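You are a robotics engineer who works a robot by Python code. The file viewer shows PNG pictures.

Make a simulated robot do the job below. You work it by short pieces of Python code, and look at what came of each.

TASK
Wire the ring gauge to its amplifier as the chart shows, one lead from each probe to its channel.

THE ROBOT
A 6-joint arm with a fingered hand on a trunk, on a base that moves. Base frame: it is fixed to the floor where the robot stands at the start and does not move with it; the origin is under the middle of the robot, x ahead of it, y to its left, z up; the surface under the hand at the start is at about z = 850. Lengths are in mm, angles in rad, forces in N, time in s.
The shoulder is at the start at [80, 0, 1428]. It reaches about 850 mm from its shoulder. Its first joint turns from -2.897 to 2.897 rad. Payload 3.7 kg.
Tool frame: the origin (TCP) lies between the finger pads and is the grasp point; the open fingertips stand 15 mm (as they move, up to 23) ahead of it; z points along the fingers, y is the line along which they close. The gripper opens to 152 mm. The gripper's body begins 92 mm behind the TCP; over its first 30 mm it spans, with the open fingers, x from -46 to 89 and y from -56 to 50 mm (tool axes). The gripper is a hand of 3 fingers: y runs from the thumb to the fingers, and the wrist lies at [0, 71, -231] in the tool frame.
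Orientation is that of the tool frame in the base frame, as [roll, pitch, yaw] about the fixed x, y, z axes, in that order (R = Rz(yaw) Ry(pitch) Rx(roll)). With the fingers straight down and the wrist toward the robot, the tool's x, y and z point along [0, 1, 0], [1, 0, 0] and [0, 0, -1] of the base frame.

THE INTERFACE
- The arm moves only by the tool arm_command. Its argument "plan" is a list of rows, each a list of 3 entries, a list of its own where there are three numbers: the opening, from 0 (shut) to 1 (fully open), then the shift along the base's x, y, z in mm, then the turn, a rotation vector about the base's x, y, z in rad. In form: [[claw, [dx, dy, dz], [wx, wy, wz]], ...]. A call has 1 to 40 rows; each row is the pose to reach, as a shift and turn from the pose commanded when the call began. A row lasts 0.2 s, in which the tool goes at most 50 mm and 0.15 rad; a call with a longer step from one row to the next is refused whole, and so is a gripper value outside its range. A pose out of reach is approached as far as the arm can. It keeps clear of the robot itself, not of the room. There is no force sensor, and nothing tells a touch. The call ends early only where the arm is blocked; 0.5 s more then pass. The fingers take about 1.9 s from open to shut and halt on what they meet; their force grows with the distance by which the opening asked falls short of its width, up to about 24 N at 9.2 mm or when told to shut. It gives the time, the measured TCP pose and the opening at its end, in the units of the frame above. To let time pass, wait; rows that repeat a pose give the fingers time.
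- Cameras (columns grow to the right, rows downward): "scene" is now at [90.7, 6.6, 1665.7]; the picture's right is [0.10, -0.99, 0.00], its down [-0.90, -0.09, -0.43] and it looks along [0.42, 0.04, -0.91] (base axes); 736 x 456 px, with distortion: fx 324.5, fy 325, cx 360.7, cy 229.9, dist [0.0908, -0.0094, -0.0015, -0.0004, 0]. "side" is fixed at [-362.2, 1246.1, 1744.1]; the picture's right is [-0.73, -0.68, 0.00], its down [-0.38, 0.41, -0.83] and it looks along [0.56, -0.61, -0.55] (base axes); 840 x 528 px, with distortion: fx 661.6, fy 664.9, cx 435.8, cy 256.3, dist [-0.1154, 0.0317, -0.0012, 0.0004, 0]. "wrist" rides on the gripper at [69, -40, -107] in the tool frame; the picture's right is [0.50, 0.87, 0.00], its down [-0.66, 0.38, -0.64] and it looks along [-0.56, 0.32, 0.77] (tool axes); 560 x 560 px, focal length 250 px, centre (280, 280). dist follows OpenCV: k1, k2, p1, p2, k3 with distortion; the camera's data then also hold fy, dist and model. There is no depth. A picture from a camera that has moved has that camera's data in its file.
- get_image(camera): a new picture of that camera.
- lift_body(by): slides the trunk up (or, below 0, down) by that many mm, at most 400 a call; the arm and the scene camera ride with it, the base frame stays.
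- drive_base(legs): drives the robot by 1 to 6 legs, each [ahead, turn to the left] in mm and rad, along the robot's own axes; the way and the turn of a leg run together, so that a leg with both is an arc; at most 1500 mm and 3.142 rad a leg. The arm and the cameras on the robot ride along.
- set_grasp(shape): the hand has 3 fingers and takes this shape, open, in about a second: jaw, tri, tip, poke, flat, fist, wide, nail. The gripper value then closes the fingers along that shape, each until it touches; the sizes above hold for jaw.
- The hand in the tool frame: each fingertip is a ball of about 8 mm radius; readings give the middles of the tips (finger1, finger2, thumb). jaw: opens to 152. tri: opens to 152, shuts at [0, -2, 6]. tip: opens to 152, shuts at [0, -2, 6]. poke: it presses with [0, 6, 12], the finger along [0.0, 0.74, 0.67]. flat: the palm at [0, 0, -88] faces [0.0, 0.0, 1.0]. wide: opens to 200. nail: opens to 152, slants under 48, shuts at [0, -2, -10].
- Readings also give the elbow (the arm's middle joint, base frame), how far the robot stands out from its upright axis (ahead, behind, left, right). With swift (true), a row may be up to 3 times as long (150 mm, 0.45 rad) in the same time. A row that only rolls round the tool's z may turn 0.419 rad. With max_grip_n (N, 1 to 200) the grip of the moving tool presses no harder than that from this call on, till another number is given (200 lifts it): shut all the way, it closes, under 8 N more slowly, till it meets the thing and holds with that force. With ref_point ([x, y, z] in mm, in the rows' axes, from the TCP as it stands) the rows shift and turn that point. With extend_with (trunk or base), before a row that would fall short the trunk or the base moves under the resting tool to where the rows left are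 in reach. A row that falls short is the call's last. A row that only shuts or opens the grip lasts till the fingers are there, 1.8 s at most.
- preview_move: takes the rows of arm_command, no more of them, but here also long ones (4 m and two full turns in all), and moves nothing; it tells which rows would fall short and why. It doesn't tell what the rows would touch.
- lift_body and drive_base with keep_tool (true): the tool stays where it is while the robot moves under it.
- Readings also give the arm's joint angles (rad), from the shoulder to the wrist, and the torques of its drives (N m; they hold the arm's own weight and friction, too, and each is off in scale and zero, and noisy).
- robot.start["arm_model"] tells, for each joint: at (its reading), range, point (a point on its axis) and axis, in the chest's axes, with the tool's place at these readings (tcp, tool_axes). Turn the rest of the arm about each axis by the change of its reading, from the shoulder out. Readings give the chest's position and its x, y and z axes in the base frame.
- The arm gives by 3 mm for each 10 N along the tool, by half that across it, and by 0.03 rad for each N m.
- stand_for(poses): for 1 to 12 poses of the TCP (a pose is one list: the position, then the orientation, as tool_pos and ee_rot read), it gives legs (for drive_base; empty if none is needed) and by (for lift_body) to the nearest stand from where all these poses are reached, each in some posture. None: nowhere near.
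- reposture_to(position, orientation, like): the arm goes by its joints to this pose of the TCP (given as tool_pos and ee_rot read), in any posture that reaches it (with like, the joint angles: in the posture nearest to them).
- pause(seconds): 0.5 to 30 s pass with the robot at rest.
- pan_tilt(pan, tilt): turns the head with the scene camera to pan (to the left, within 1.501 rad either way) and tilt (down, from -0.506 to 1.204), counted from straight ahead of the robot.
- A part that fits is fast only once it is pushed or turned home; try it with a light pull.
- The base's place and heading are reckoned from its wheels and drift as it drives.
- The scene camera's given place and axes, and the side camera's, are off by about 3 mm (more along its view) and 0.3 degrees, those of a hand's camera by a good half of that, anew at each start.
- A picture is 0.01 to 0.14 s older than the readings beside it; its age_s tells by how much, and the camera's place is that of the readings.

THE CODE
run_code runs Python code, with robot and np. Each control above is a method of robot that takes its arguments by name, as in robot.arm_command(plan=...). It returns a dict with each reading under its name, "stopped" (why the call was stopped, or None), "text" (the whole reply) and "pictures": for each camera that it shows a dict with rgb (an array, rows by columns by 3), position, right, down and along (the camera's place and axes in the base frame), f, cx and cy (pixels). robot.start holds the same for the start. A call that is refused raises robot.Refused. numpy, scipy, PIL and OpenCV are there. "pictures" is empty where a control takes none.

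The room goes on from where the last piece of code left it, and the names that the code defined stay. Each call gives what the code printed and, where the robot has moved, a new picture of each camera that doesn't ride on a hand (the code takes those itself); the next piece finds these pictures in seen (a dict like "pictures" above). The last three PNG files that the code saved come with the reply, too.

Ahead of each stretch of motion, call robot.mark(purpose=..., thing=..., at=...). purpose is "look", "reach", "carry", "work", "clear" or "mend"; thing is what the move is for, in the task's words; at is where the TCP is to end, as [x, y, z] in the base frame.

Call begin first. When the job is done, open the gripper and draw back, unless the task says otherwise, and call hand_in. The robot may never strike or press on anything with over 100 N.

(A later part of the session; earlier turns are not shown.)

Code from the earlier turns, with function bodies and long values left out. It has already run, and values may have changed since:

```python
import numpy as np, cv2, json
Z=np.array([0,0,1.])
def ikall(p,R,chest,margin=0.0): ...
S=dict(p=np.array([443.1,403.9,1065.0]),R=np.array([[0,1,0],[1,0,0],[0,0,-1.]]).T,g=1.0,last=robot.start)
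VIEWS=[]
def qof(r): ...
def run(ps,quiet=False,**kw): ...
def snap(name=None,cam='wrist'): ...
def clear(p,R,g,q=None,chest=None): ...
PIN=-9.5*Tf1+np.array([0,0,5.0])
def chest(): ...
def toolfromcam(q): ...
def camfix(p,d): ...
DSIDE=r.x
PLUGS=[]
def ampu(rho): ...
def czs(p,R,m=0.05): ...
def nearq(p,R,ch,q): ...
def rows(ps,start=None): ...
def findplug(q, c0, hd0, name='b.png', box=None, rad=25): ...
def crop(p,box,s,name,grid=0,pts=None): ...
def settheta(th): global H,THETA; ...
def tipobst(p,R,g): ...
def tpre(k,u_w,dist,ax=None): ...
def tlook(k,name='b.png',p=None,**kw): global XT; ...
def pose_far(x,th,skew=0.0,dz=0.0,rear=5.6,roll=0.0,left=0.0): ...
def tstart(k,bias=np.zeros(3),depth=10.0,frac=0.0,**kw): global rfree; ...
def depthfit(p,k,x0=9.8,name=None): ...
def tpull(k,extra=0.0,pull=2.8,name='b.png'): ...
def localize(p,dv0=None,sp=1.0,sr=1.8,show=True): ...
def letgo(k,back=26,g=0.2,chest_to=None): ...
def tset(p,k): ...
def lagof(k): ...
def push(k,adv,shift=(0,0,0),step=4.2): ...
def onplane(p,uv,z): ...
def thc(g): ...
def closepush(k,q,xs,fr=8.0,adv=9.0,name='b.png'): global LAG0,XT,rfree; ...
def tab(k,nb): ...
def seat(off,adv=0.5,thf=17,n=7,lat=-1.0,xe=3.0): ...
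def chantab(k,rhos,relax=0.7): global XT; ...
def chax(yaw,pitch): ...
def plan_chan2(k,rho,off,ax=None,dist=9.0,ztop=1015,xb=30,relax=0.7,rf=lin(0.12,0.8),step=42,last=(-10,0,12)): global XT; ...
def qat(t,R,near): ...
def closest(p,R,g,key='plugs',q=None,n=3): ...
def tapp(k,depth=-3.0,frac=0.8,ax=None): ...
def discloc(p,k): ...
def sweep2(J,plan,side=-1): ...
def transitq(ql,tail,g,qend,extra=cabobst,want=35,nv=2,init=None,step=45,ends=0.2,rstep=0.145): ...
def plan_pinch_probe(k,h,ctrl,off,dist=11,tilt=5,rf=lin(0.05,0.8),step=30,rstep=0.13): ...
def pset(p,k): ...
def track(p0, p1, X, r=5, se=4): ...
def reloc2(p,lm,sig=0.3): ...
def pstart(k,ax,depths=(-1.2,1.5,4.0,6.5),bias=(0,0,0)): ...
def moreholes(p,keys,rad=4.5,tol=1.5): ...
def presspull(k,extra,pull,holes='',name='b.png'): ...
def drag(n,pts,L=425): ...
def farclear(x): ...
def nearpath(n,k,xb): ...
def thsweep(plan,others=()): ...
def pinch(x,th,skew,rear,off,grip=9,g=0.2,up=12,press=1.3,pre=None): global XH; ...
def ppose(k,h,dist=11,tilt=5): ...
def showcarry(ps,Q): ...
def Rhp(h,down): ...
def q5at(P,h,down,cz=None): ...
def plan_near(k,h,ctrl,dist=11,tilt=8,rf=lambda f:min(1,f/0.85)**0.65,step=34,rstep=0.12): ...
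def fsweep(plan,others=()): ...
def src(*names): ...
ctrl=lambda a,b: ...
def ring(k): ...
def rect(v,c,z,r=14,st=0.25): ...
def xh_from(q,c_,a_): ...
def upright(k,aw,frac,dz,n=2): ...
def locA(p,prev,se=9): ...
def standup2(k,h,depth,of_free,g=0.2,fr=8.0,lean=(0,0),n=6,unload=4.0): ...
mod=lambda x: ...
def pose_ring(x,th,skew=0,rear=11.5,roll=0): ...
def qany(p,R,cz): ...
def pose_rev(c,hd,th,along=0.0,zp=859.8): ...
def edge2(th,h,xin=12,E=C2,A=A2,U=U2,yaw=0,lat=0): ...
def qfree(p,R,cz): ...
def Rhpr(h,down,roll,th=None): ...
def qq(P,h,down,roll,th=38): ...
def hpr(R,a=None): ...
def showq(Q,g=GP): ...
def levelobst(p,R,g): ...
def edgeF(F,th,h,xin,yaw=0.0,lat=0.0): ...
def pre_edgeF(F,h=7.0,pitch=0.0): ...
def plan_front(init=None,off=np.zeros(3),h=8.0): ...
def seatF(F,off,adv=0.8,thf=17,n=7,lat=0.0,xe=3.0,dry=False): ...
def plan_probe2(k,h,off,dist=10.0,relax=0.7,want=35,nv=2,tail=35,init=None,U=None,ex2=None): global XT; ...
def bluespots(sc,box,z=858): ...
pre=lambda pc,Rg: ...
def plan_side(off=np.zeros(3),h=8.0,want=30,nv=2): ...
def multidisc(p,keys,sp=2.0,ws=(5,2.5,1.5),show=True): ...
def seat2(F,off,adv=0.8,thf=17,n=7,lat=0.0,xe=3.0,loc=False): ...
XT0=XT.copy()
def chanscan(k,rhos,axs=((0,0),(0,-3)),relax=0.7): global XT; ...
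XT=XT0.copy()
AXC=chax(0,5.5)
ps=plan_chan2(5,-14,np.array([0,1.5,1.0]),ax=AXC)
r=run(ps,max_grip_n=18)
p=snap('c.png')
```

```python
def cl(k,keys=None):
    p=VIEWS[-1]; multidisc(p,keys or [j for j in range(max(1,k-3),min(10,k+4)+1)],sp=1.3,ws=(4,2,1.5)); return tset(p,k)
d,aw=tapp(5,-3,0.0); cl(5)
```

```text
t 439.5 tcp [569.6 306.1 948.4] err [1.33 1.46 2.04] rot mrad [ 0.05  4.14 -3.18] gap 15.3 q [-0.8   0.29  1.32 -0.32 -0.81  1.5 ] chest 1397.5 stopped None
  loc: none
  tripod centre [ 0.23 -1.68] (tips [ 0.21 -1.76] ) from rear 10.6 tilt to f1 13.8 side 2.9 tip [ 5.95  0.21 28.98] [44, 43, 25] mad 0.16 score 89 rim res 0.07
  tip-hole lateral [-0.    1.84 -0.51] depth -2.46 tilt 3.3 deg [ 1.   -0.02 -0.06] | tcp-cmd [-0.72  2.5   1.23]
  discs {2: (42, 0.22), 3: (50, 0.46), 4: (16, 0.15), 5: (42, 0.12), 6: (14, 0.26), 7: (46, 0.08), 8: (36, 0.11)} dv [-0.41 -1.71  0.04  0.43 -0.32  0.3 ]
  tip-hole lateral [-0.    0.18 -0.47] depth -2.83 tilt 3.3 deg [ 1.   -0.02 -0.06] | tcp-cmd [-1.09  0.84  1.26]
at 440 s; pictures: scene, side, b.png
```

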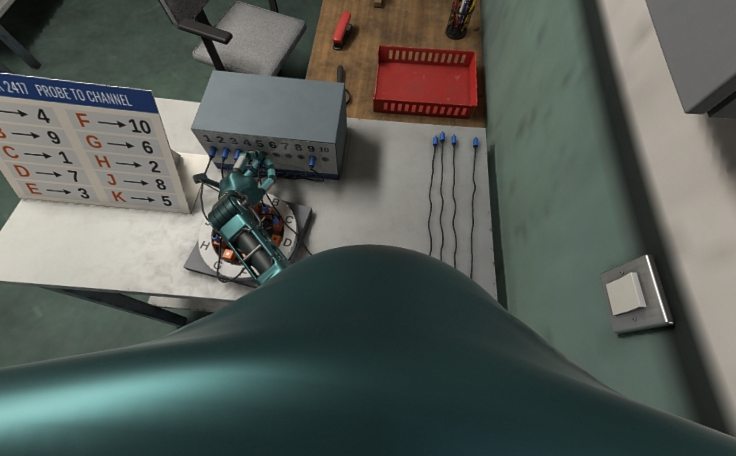

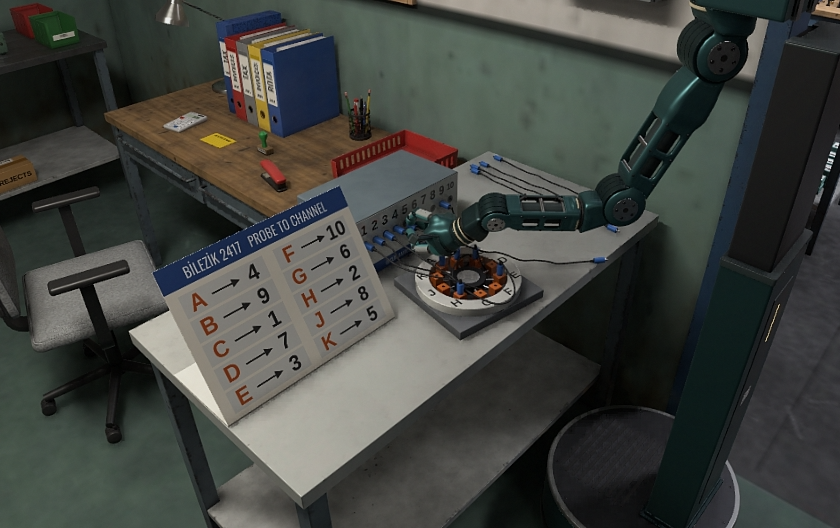

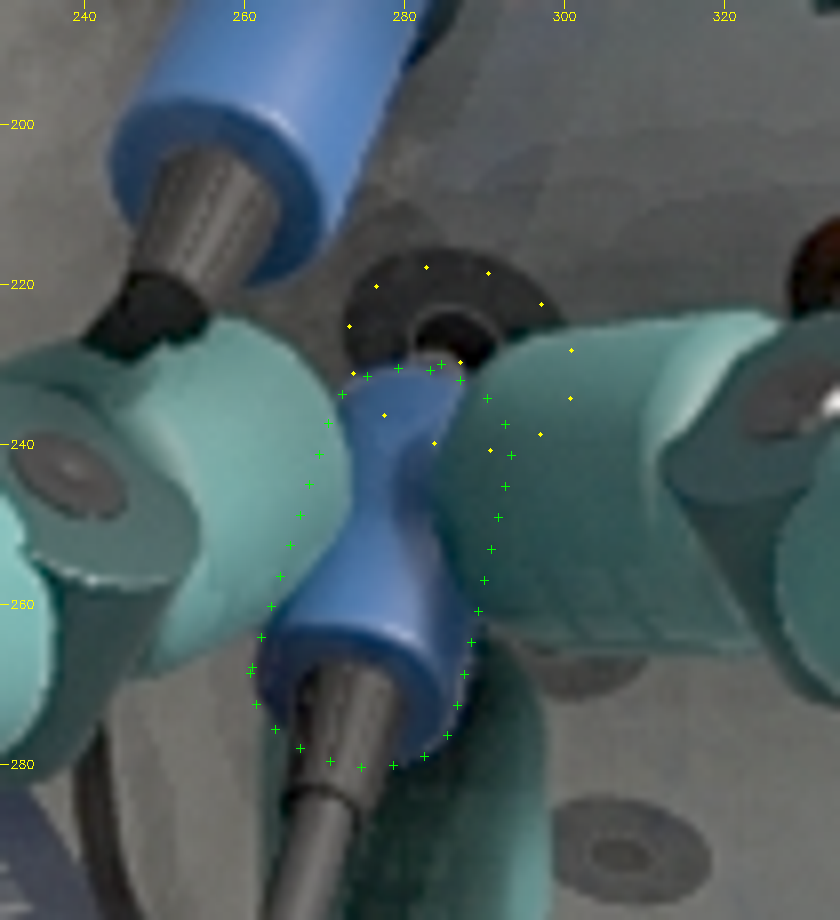

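```python
LAG0=lagof(5); d,aw=tstart(5,depth=10,multi=True); print('lag %.1f'%(lagof(5)-LAG0),S['last']['fingertips']); cl(5); depthfit(VIEWS[-1],5,x0=6)
```

```text
t 440.9 tcp [577.4 306.8 947.4] err [-3.7   2.34  0.57] rot mrad [0.04 4.14 2.82] gap 15.3 q [-0.78  0.32  1.29 -0.3  -0.79  1.48] chest 1398.8 stopped None
  force [ 8.46 -0.48  0.11]
  loc [8] dv [-0.65 -0.19 -0.71  0.39  0.37 -0.46] maxres 0.03
  tripod centre [ 0.54 -1.55] (tips [ 0.65 -1.45] ) from rear 11.5 tilt to f1 16.6 side 2.2 tip [ 6.88  1.06 27.8 ] [35, 28, 25] mad 0.15 score 75 rim res 0.08
  tip-hole lateral [-0.    0.91  1.54] depth 4.10 tilt 1.0 deg [ 1.   -0.01 -0.01] | tcp-cmd [-6.2   1.55  1.37]
lag 5.0 [[10.2, 5.7, 2.9], [-9.3, 5.0, 4.4], [0.0, -13.3, 4.7]]
  discs {2: (55, 0.18), 3: (50, 0.32), 4: (18, 0.14), 5: (23, 0.16), 6: (20, 0.28), 7: (45, 0.09), 8: (36, 0.07)} dv [-0.99 -0.58 -1.05 -0.79  0.04  1.76]
  tip-hole lateral [-0.    0.72  1.34] depth 3.98 tilt 0.8 deg [ 1.   -0.01 -0.01] | tcp-cmd [-6.32  1.3   1.16]
  socket 5 depth 5.26 tilt [-0.19 -1.54] off [0.04 0.12] [40, 28, 24] mad 0.23
at 441 s; pictures: scene, side, b.png
```

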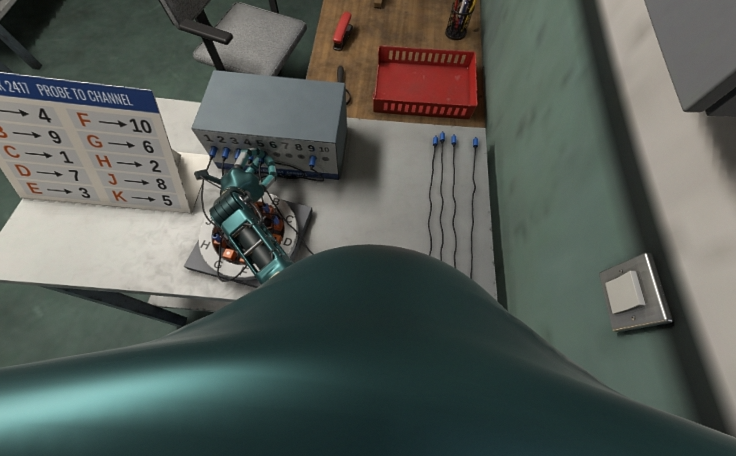

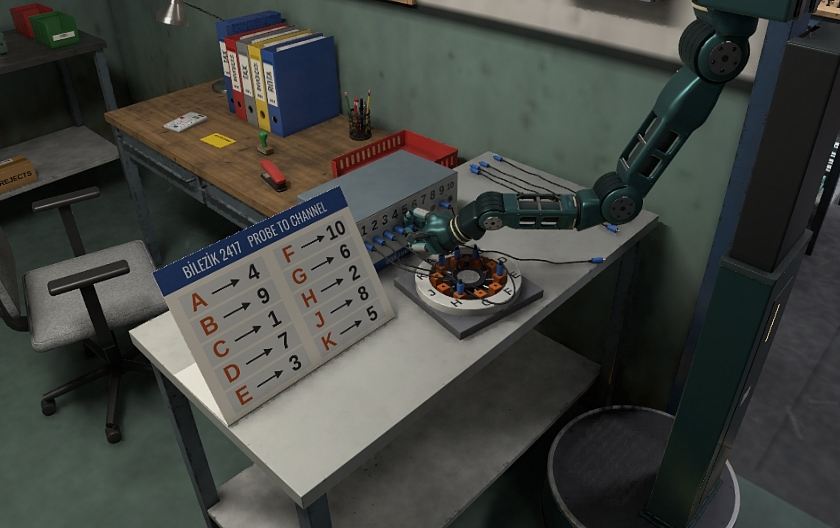

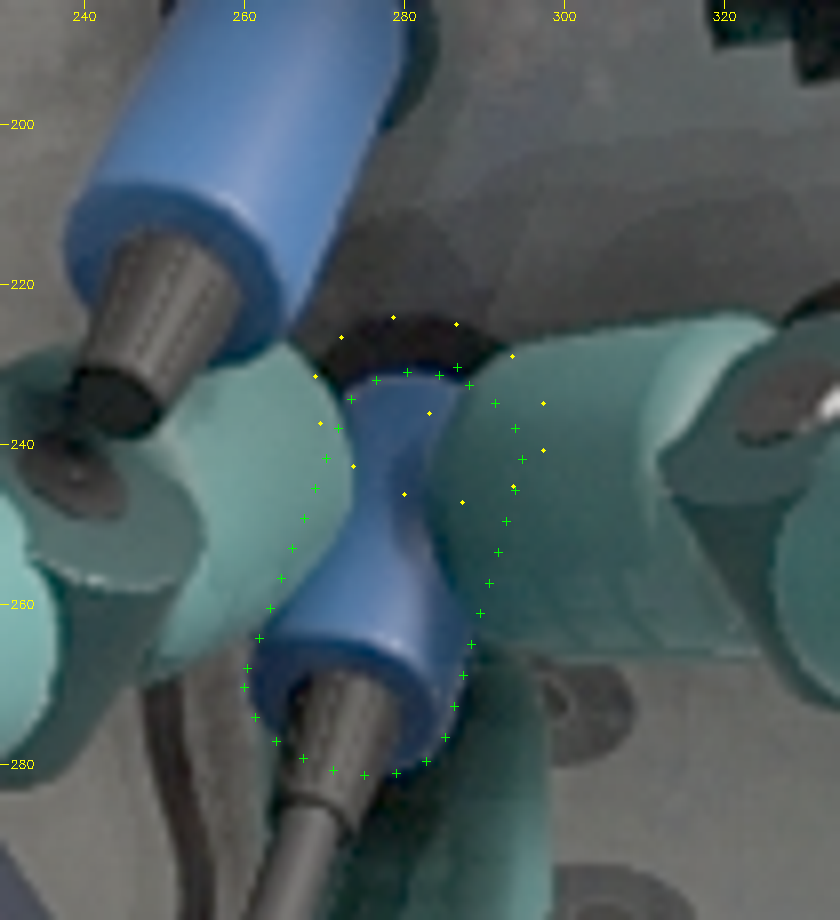

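```python
d,aw=push(5,6.0,shift=(0,-0.3,0),step=3); print(S['last']['fingertips']); cl(5); depthfit(VIEWS[-1],5,x0=9)
```

```text
t 441.7 tcp [581.  307.9 948.3] err [-6.1   3.73  1.47] rot mrad [0.23 7.27 3.5 ] gap 15.3 q [-0.77  0.33  1.27 -0.29 -0.78  1.47] chest 1398.8 stopped None
  force [ 8.47 -1.03  0.91] lag 6.1
  loc: none
  tripod centre [-0.11 -1.57] (tips [-0.22 -1.96] ) from rear 11.1 tilt to f1 16.9 side 2.8 tip [ 6.56  0.9  28.11] [39, 27, 24] mad 0.20 score 73 rim res 0.16
  tip-hole lateral [-0.    0.04  1.22] depth 9.69 tilt 0.6 deg [ 1.   -0.   -0.01] | tcp-cmd [-6.79  1.12  1.52]
  socket 5 depth 9.98 tilt [-0.43 -2.61] off [0.1  0.22] [40, 28, 23] mad 0.29
[[9.2, 4.4, 3.2], [-9.3, 5.0, 4.4], [0.0, -13.3, 4.7]]
  discs {2: (44, 0.25), 3: (44, 0.59), 4: (20, 0.14), 6: (28, 0.2), 7: (46, 0.12), 8: (37, 0.08), 9: (8, 0.41)} dv [-0.68  0.26 -0.44  0.51 -0.13  0.72]
  tip-hole lateral [-0.    0.41  0.75] depth 9.09 tilt 0.5 deg [ 1.   -0.   -0.01] | tcp-cmd [-7.4   1.47  1.05]
  socket 5 depth 9.76 tilt [-0.44 -1.28] off [0.05 0.13] [40, 29, 23] mad 0.23
at 442 s; pictures: scene, side, b.png
```

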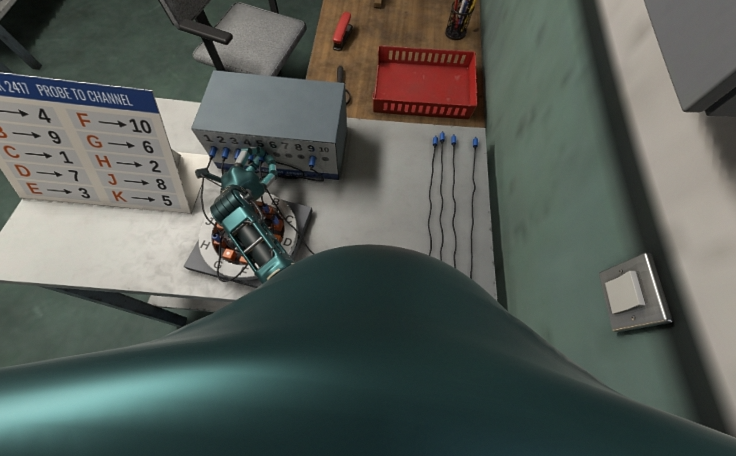

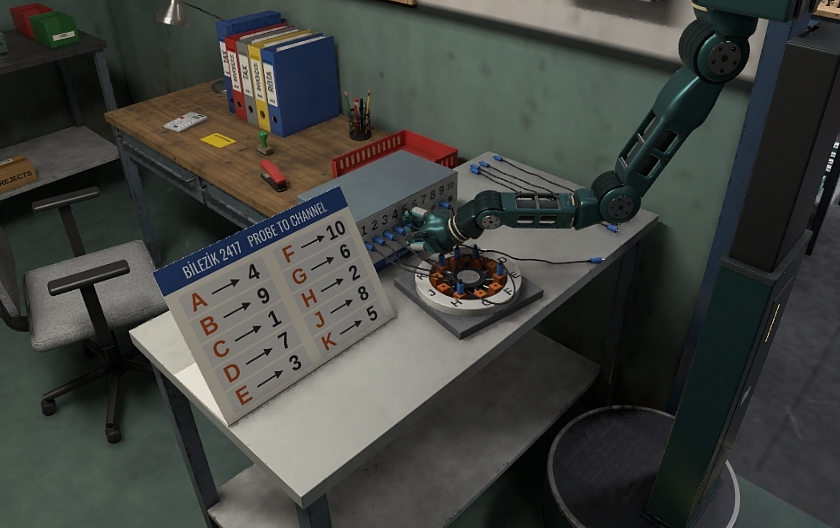

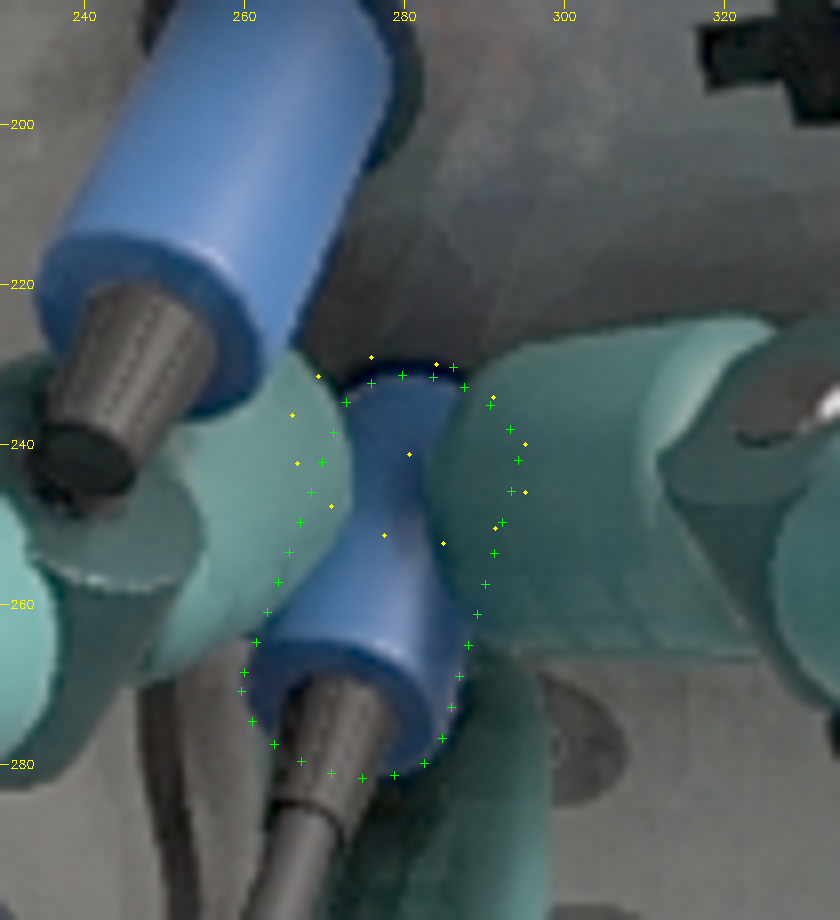

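```python
dp=tpull(5,extra=1.2,pull=1.8); p=VIEWS[-1]; multidisc(p,[2,3,4,6,7,8],sp=1.3); dp=depthfit(p,5)
if dp>9.0:
    r=run(letgo(5,back=28,g=0.16),max_grip_n=6); PLUGS.append(5); p=snap('c.png'); q=localize(p); multidisc(p,[2,3,4,5,6,7,8])
    for k in (5,4,3): depthfit(p,k)
sd=snap(cam='side'); crop(sd,(500,205,660,295),7,'a.png',20); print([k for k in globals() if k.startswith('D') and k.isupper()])
```

```text
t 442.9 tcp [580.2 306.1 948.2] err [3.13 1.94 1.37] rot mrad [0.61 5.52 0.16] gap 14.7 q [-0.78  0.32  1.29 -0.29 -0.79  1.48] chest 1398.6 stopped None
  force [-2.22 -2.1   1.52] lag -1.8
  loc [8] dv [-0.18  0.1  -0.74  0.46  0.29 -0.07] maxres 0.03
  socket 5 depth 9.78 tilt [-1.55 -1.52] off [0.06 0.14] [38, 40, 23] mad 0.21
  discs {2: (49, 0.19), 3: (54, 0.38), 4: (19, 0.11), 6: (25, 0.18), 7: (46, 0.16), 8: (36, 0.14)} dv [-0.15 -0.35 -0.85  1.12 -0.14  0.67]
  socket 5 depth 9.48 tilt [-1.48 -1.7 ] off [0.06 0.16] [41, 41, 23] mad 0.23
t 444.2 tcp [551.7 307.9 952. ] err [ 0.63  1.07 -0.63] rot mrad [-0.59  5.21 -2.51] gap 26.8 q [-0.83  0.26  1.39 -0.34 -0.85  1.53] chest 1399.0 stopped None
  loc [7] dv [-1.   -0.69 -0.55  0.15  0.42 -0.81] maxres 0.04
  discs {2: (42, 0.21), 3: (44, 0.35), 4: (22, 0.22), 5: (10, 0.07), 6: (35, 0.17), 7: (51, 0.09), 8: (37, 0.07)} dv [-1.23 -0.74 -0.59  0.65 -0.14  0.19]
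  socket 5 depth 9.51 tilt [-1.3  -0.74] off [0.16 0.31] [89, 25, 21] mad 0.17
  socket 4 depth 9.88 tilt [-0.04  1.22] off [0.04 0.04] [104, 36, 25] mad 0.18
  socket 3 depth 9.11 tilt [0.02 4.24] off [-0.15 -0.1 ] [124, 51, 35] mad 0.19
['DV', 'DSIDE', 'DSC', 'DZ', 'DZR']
at 444 s; pictures: scene, side, b.png, c.png, a.png
```

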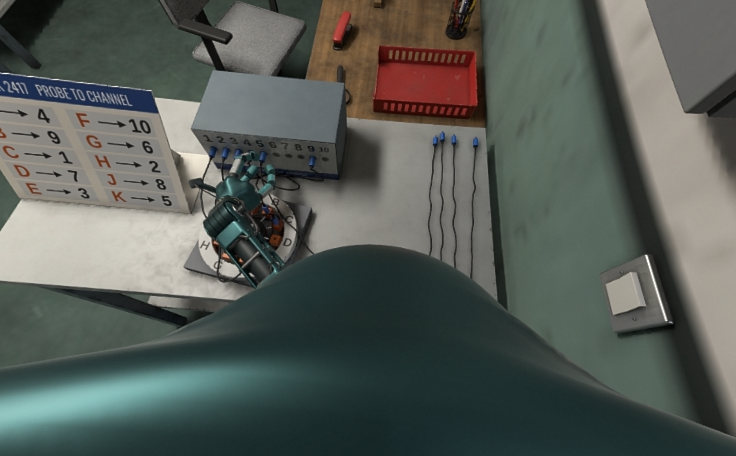

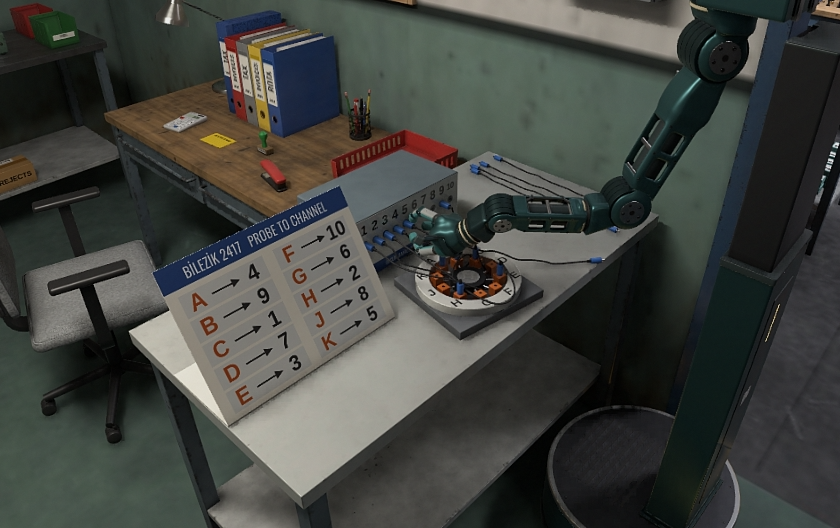

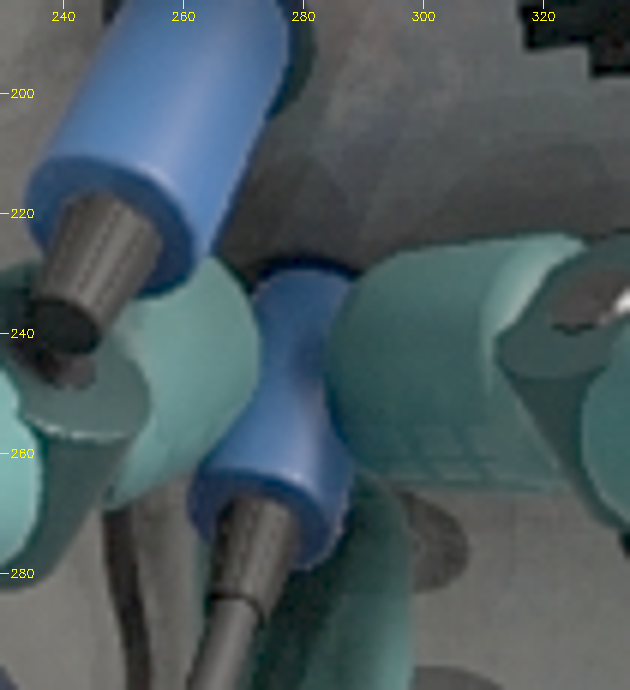

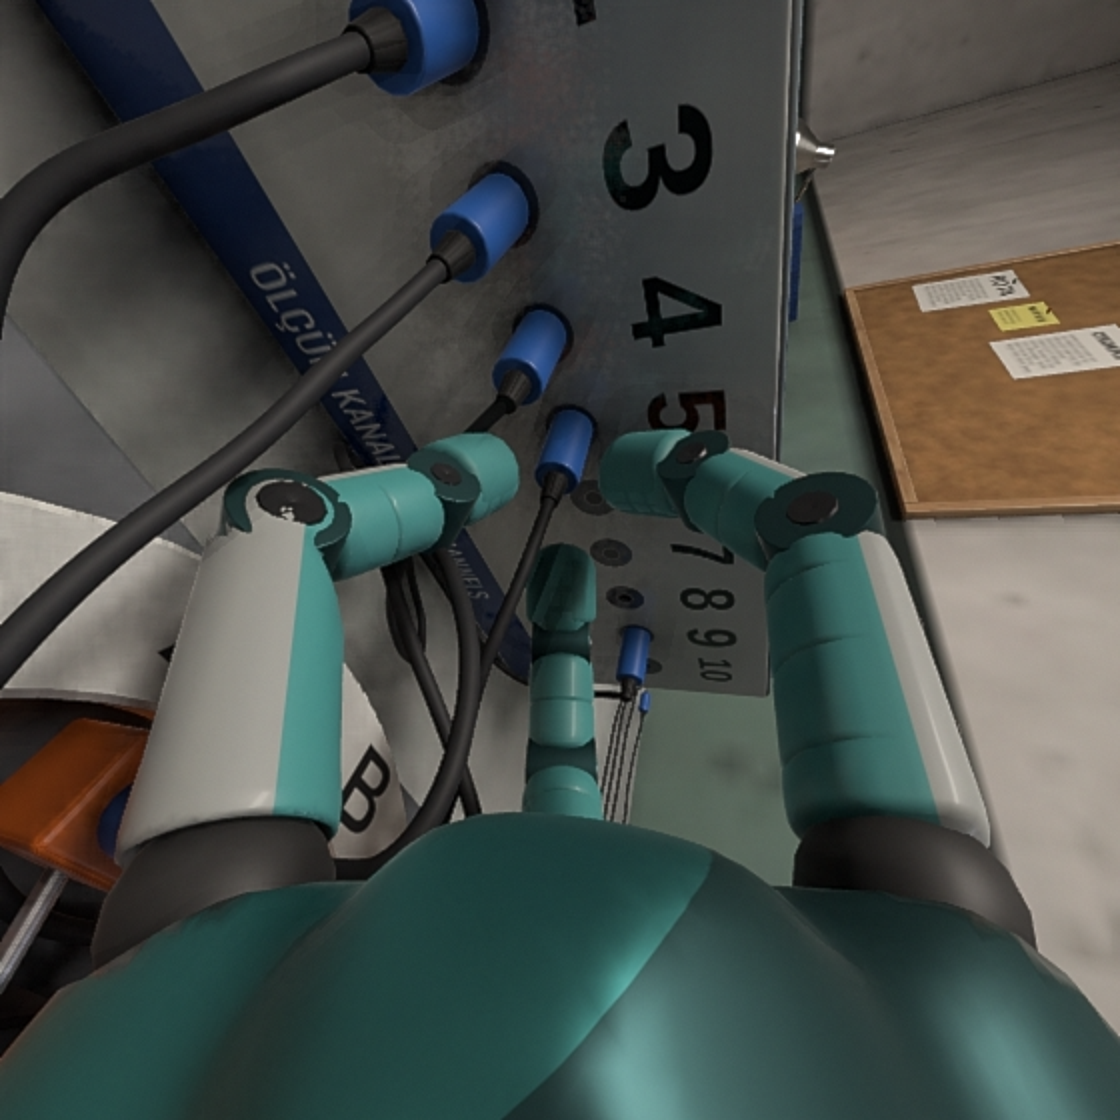

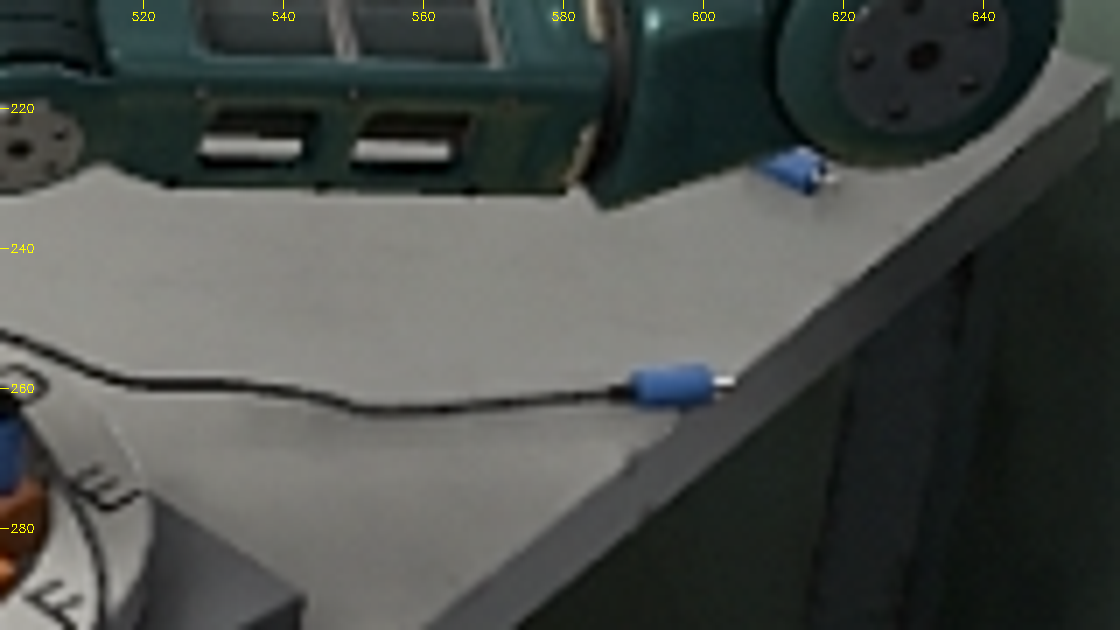

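```python
sd=camfix(snap(cam='side'),DSIDE)
A_=onplane(sd,np.array([589.5,259.6]),857); B_=onplane(sd,np.array([600.6,258.9]),857); print(A_,B_,np.degrees(np.arctan2(*(B_-A_)[[1,0]]))%360)
print([onplane(sd,np.array(u,float),852).round() for u in ((570,262),(552,262.5),(535,259.5),(517,258.5))],onplane(sd,np.array([603,254.5]),850).round())
xn=np.r_[0.5*(A_+B_)[:2],np.arctan2(*(B_-A_)[[1,0]])]
for th in (35,38):
  for sk in (-6,0):
    pg,Rg=pose_far(xn,th,sk,0,11); print(th,sk,np.round(ikall(pg,Rg,chest()),2),czs(pg,Rg,0.03),{k:round(v) for k,v in clear(pg,Rg,0.2).items() if v<60})
```

```text
[253.73  24.05 857.  ] [235.28   3.02 857.  ] 228.74188523211475
[array([287.,  58., 852.]), array([318.,  90., 852.]), array([356., 107., 852.]), array([390., 133., 852.])] [246. -28. 850.]
35 -6 [[-0.61  0.01  1.59 -0.72 -1.97 -2.69]] (1400, 1470) {'table': -4}
35 0 [[-0.67 -0.01  1.62 -0.74 -1.94 -2.73]] (1390, 1470) {'table': -4}
38 -6 [[-0.61 -0.02  1.65 -0.71 -1.95 -2.68]] (1400, 1470) {'table': -4}
38 0 [[-0.66 -0.04  1.68 -0.73 -1.92 -2.72]] (1380, 1470) {'table': -4}
at 444 s; pictures: none, as the robot has not moved
```

```python
S['p']=S['p']+np.array([-0.5,0.5,0.5])
settheta(37); pg,Rg=pose_far(xn,37,0,0,10.5); ph=pg+Z*17; qe=ikall(ph,Rg,chest()); print(np.round(qe,2))
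qa=nearq(S['p']+[-12,-4,18],S['R'],chest(),qof(S['last'])); qb=nearq(S['p']+[-24,-18,60],S['R'],chest(),qa)
ps,Q=transitq([qa,qb],[(ph,Rg)],0.2,qe[0],nv=3,want=35)
```

```text
[[-0.66 -0.03  1.73 -0.75 -1.98 -2.77]]
rows 34 min clearance {'table': (13, 33), 'amp': (38, 0), 'gauge': (38, 0), 'plugs': (16, 0), 'cab': (-27, 0)}
  path (539, 304, 968) (517, 272, 1030) (505, 251, 1046) (494, 240, 1051) (480, 229, 1050) (464, 211, 1043) (444, 188, 1032) (423, 164, 1017) (400, 146, 1001) (380, 132, 984) (361, 113, 965) (340, 92, 948) (318, 72, 933) (296, 55, 918) (277, 41, 903) (261, 28, 893) (247, 16, 887)
  q range [-0.85 -0.15  1.5  -0.78 -1.98 -2.77] [-0.61  0.23  2.37 -0.3  -0.92  1.52]
   every row is in reach
at 444 s; pictures: scene, side
```

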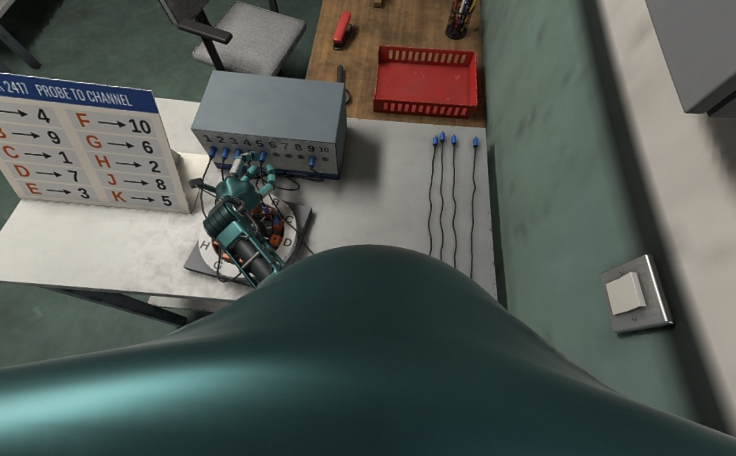

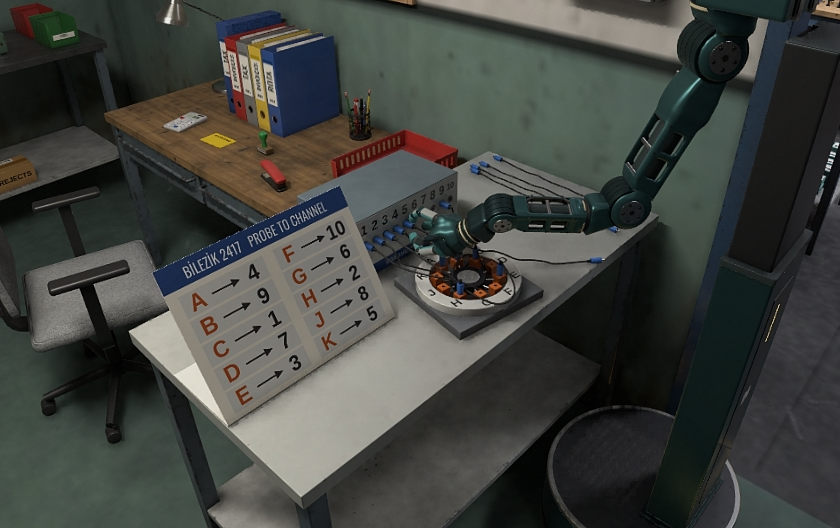

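```python
robot.mark(purpose='reach',thing='other plug of lead K-5',at=pg.tolist())
r=run(ps); p=snap('c.png'); q=localize(p); tp,tR=toolfromcam(q); off=tp-S['p']; print('off',off)
x=findplug(q,xn[:2],xn[2],rad=12)
```

```text
t 451.4 tcp [247.   16.1 888.9] err [1.88 1.87 1.5 ] rot mrad [ 2.66  2.12 -1.68] gap 29.9 q [-0.66 -0.03  1.73 -0.74 -1.98 -2.78] chest 1399.0 stopped None
  loc: none
off [0.48 1.52 1.1 ]
  plug [242.23  14.04] hd -130.1 (62, 26) 0.121 | free fit [243.01  14.07 857.92] [-131.6    -2.34] sd z 0.7
at 451 s; pictures: scene, side, c.png, b.png
```

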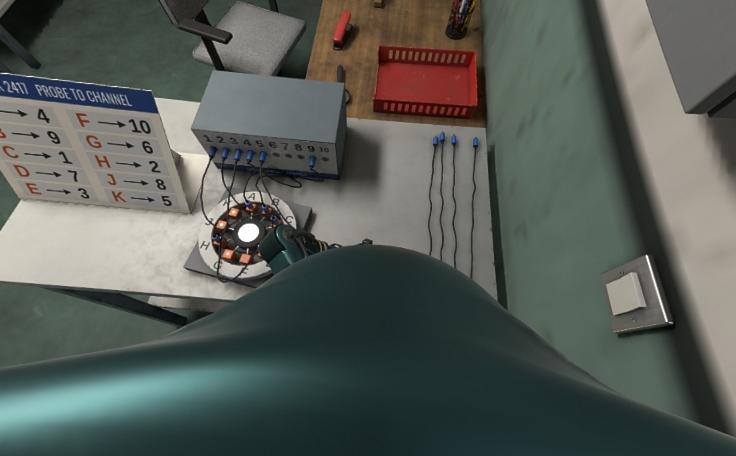

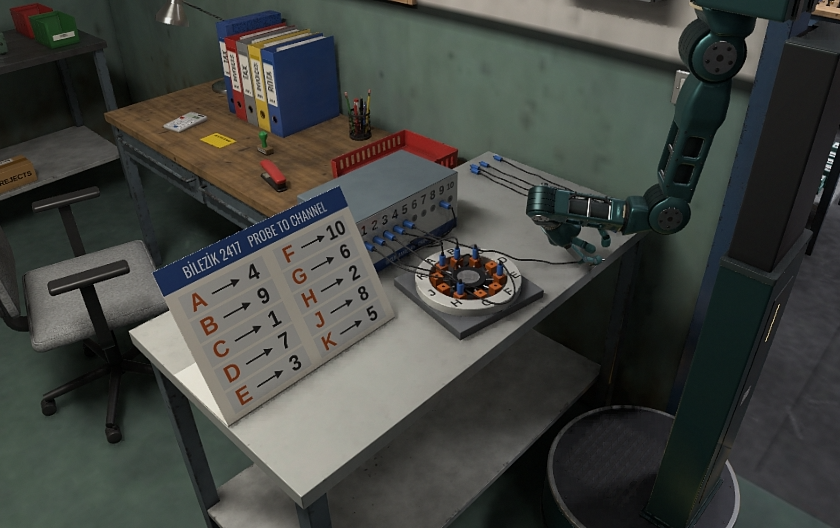

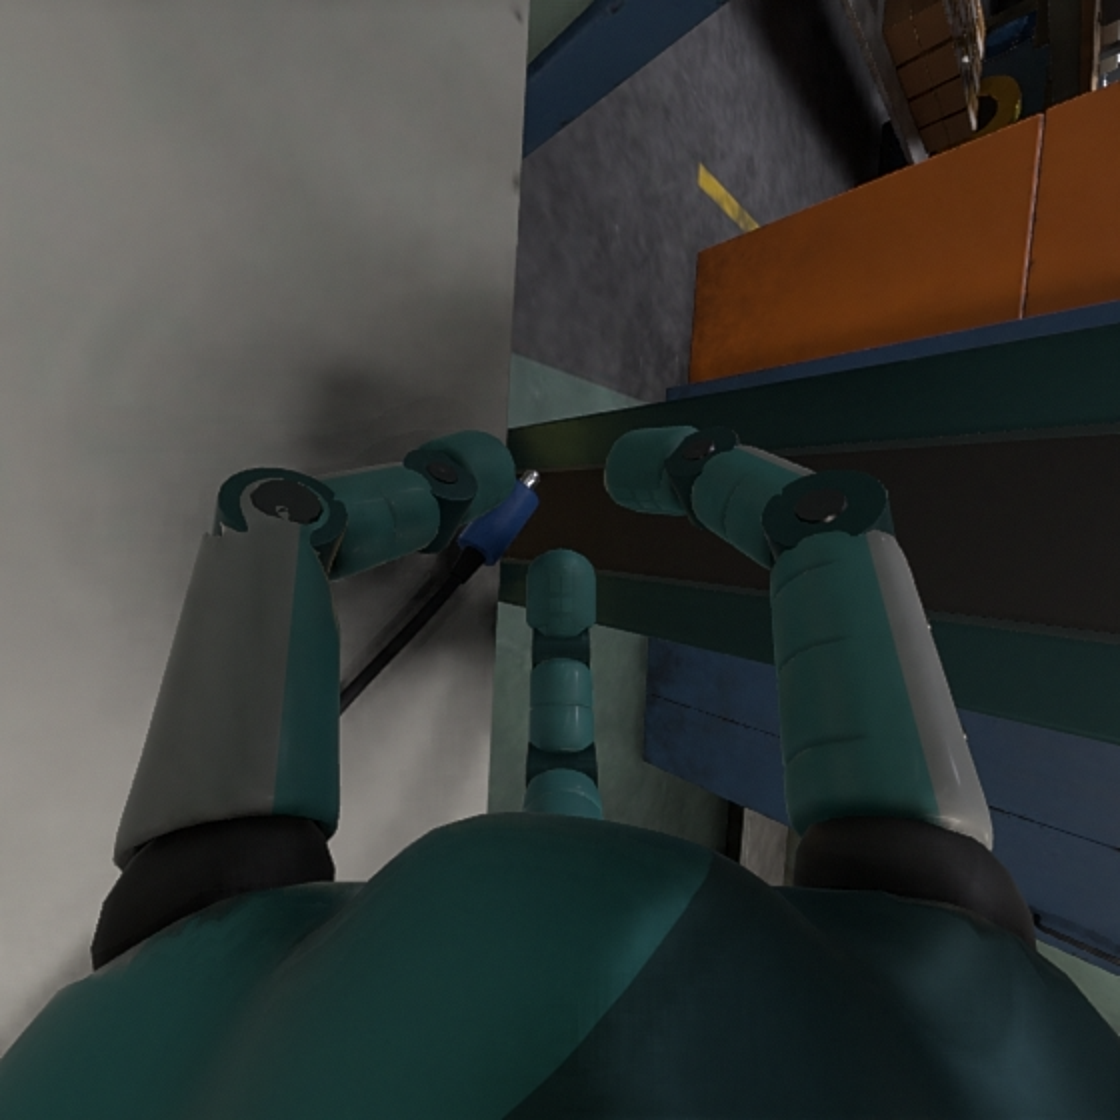

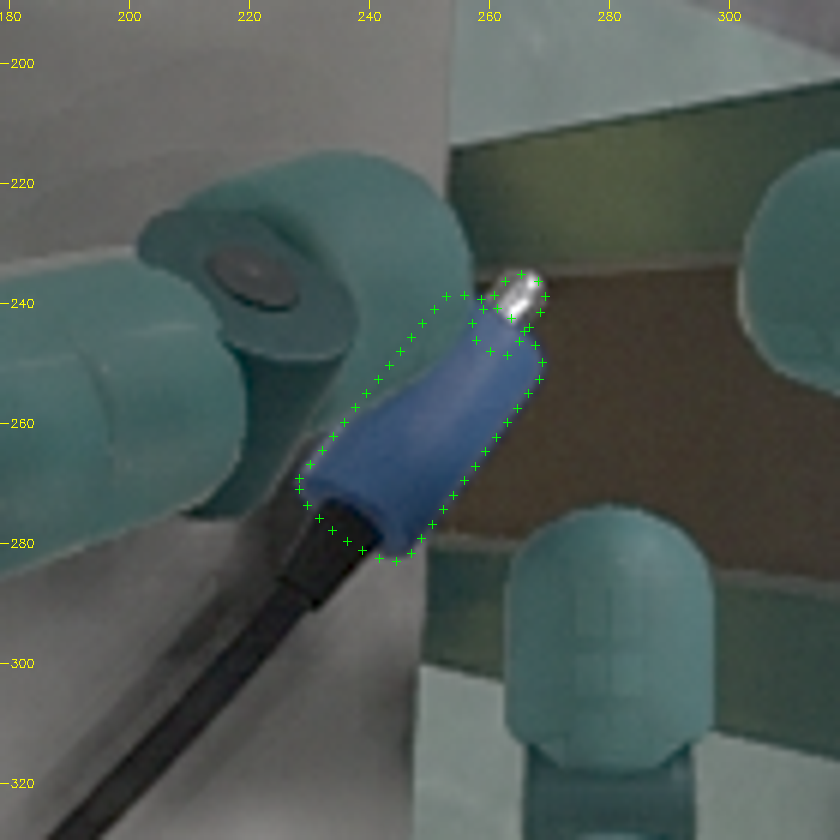

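```python
print(onplane(q,np.array([249.5,290.]),850.2),onplane(q,np.array([253.5,200.]),850.2))
pinch(x,37,0,10.7,np.array([0.8,1.5,1.0]),grip=8,press=1.8,up=10)
```

```text
[235.57  33.71 850.2 ] [236.15 -26.22 850.2 ]
t 453.9 tcp [243.2  13.7 878.4] err [1.3  0.61 0.8 ] rot mrad [ 1.85 -1.5  -5.32] gap 17.8 q [-0.67 -0.04  1.71 -0.74 -1.95 -2.75] chest 1399.0 stopped None
[[10.4, 6.3, 4.1], [-12.6, 7.5, 4.7], [0.6, -15.9, 5.8]]
  plug [ 3.38  0.07 -2.97] [0.68 3.38] (49, 37) 0.173 | at tip plane: t -13.7 s 0.0 from rear 7.3 tilt to z 40.4
  along, up [3.2 3.2]
at 454 s; pictures: scene, side, c.png, b.png
```

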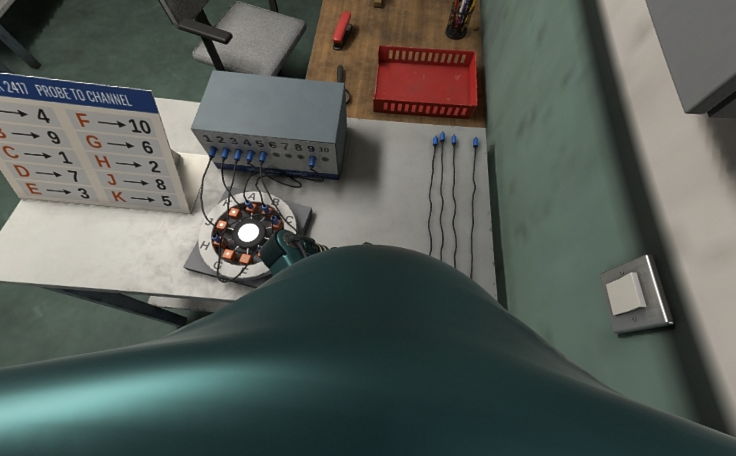

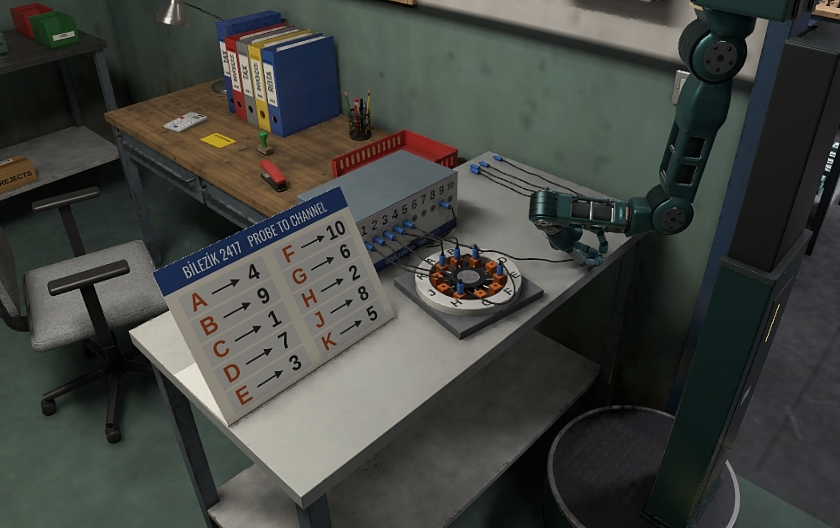

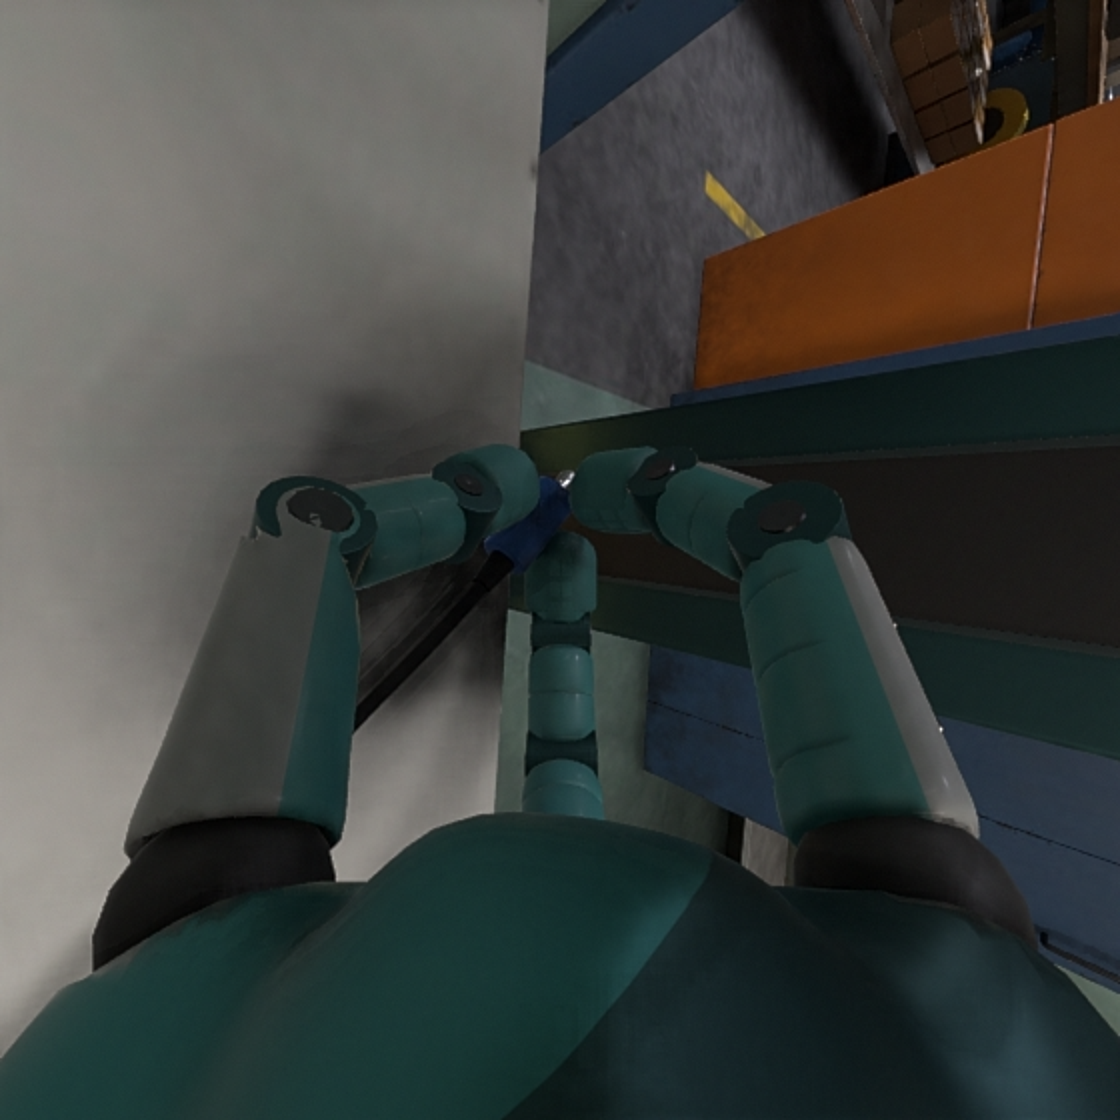

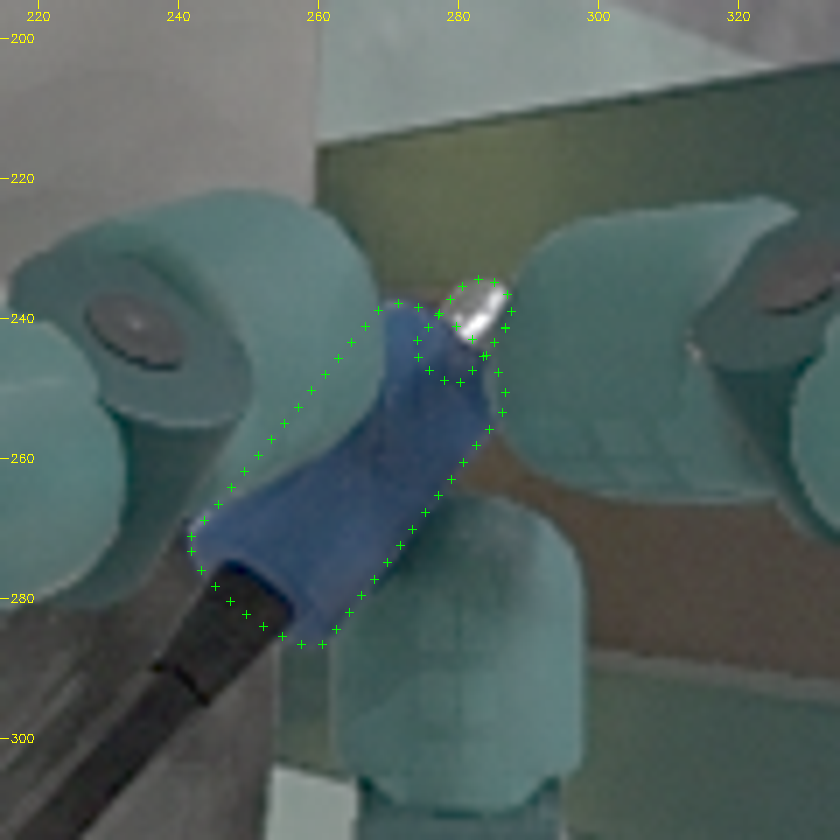

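```python
def mklevel(P0):
    def f(p,R,g):
        h,dn,ro=hpr(R); d=tipobst(p,R,g); w=p+R@PIN; s=np.clip((w[0]-P0[0])/(589-P0[0]),0,1)
        d['level']=38-3*max(dn-3,0); d['high']=38-0.35*max(min(1000,870+s*220)-w[2],0); d['y']=38-0.6*max(w[1]-(P0[1]+(127-P0[1])*s**1.3),0); return d
    return f
S['p']=S['p']+np.array([1.0,0.8,0.8])
levelobst=mklevel(S['p'].copy()); ps,v=plan_front(None,off=np.array([0,-2.5,1.0]))
```

```text
[256   8 875] hd 227 down 0 roll 0 q5 -1.95 q3 1.70 {'table': 14}
   [276  -7 886] hd 223 down -1 roll -1 q5 -1.95 q3 1.67 {'table': 25}
   [294 -24 896] hd 219 down -1 roll -2 q5 -1.95 q3 1.63 {'table': 36}
   [312 -42 907] hd 214 down -2 roll -2 q5 -1.95 q3 1.59 {}
   [328 -62 917] hd 210 down -2 roll -2 q5 -1.95 q3 1.54 {}
   [344 -81 927] hd 205 down -2 roll -2 q5 -1.95 q3 1.48 {}
   [ 360 -100  938] hd 201 down -2 roll -2 q5 -1.95 q3 1.41 {}
   [ 380 -117  946] hd 196 down -1 roll 0 q5 -1.95 q3 1.31 {}
   [ 400 -128  952] hd 190 down 0 roll 3 q5 -1.95 q3 1.17 {}
   [ 416 -134  958] hd 185 down 0 roll 7 q5 -1.95 q3 1.04 {}
   [ 429 -136  965] hd 180 down 1 roll 12 q5 -1.95 q3 0.92 {}
   [ 441 -134  974] hd 174 down 2 roll 16 q5 -1.95 q3 0.81 {}
   [ 452 -130  984] hd 169 down 2 roll 21 q5 -1.95 q3 0.71 {}
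   [ 462 -122  995] hd 163 down 1 roll 25 q5 -1.95 q3 0.63 {}
   [ 474 -111 1006] hd 157 down 1 roll 29 q5 -1.95 q3 0.56 {}
   [ 490  -93 1011] hd 151 down 1 roll 32 q5 -1.95 q3 0.54 {}
   [ 506  -71 1007] hd 145 down 2 roll 35 q5 -1.95 q3 0.59 {}
   [ 522  -50 1001] hd 138 down 2 roll 37 q5 -1.95 q3 0.68 {}
   [536 -28 995] hd 132 down 3 roll 40 q5 -1.95 q3 0.81 {}
   [547  -5 991] hd 125 down 3 roll 43 q5 -1.95 q3 0.96 {}
   [554  20 992] hd 119 down 3 roll 45 q5 -1.95 q3 1.13 {}
   [555  44 997] hd 112 down 2 roll 48 q5 -1.95 q3 1.30 {}
   [ 554   68 1007] hd 106 down 0 roll 49 q5 -1.95 q3 1.47 {}
   [ 556   89 1019] hd 99 down -1 roll 49 q5 -1.95 q3 1.60 {'amp': 38}
   [ 566  105 1028] hd 92 down -2 roll 47 q5 -1.94 q3 1.66 {'amp': 29}
   [ 580  124 1023] hd 87 down 2 roll 45 q5 -1.93 q3 1.68 {'amp': 14}
   [ 587  132 1021] hd 85 down 4 roll 45 q5 -1.92 q3 1.69 {'amp': 11}
   every row is in reach
at 454 s; pictures: scene, side
```

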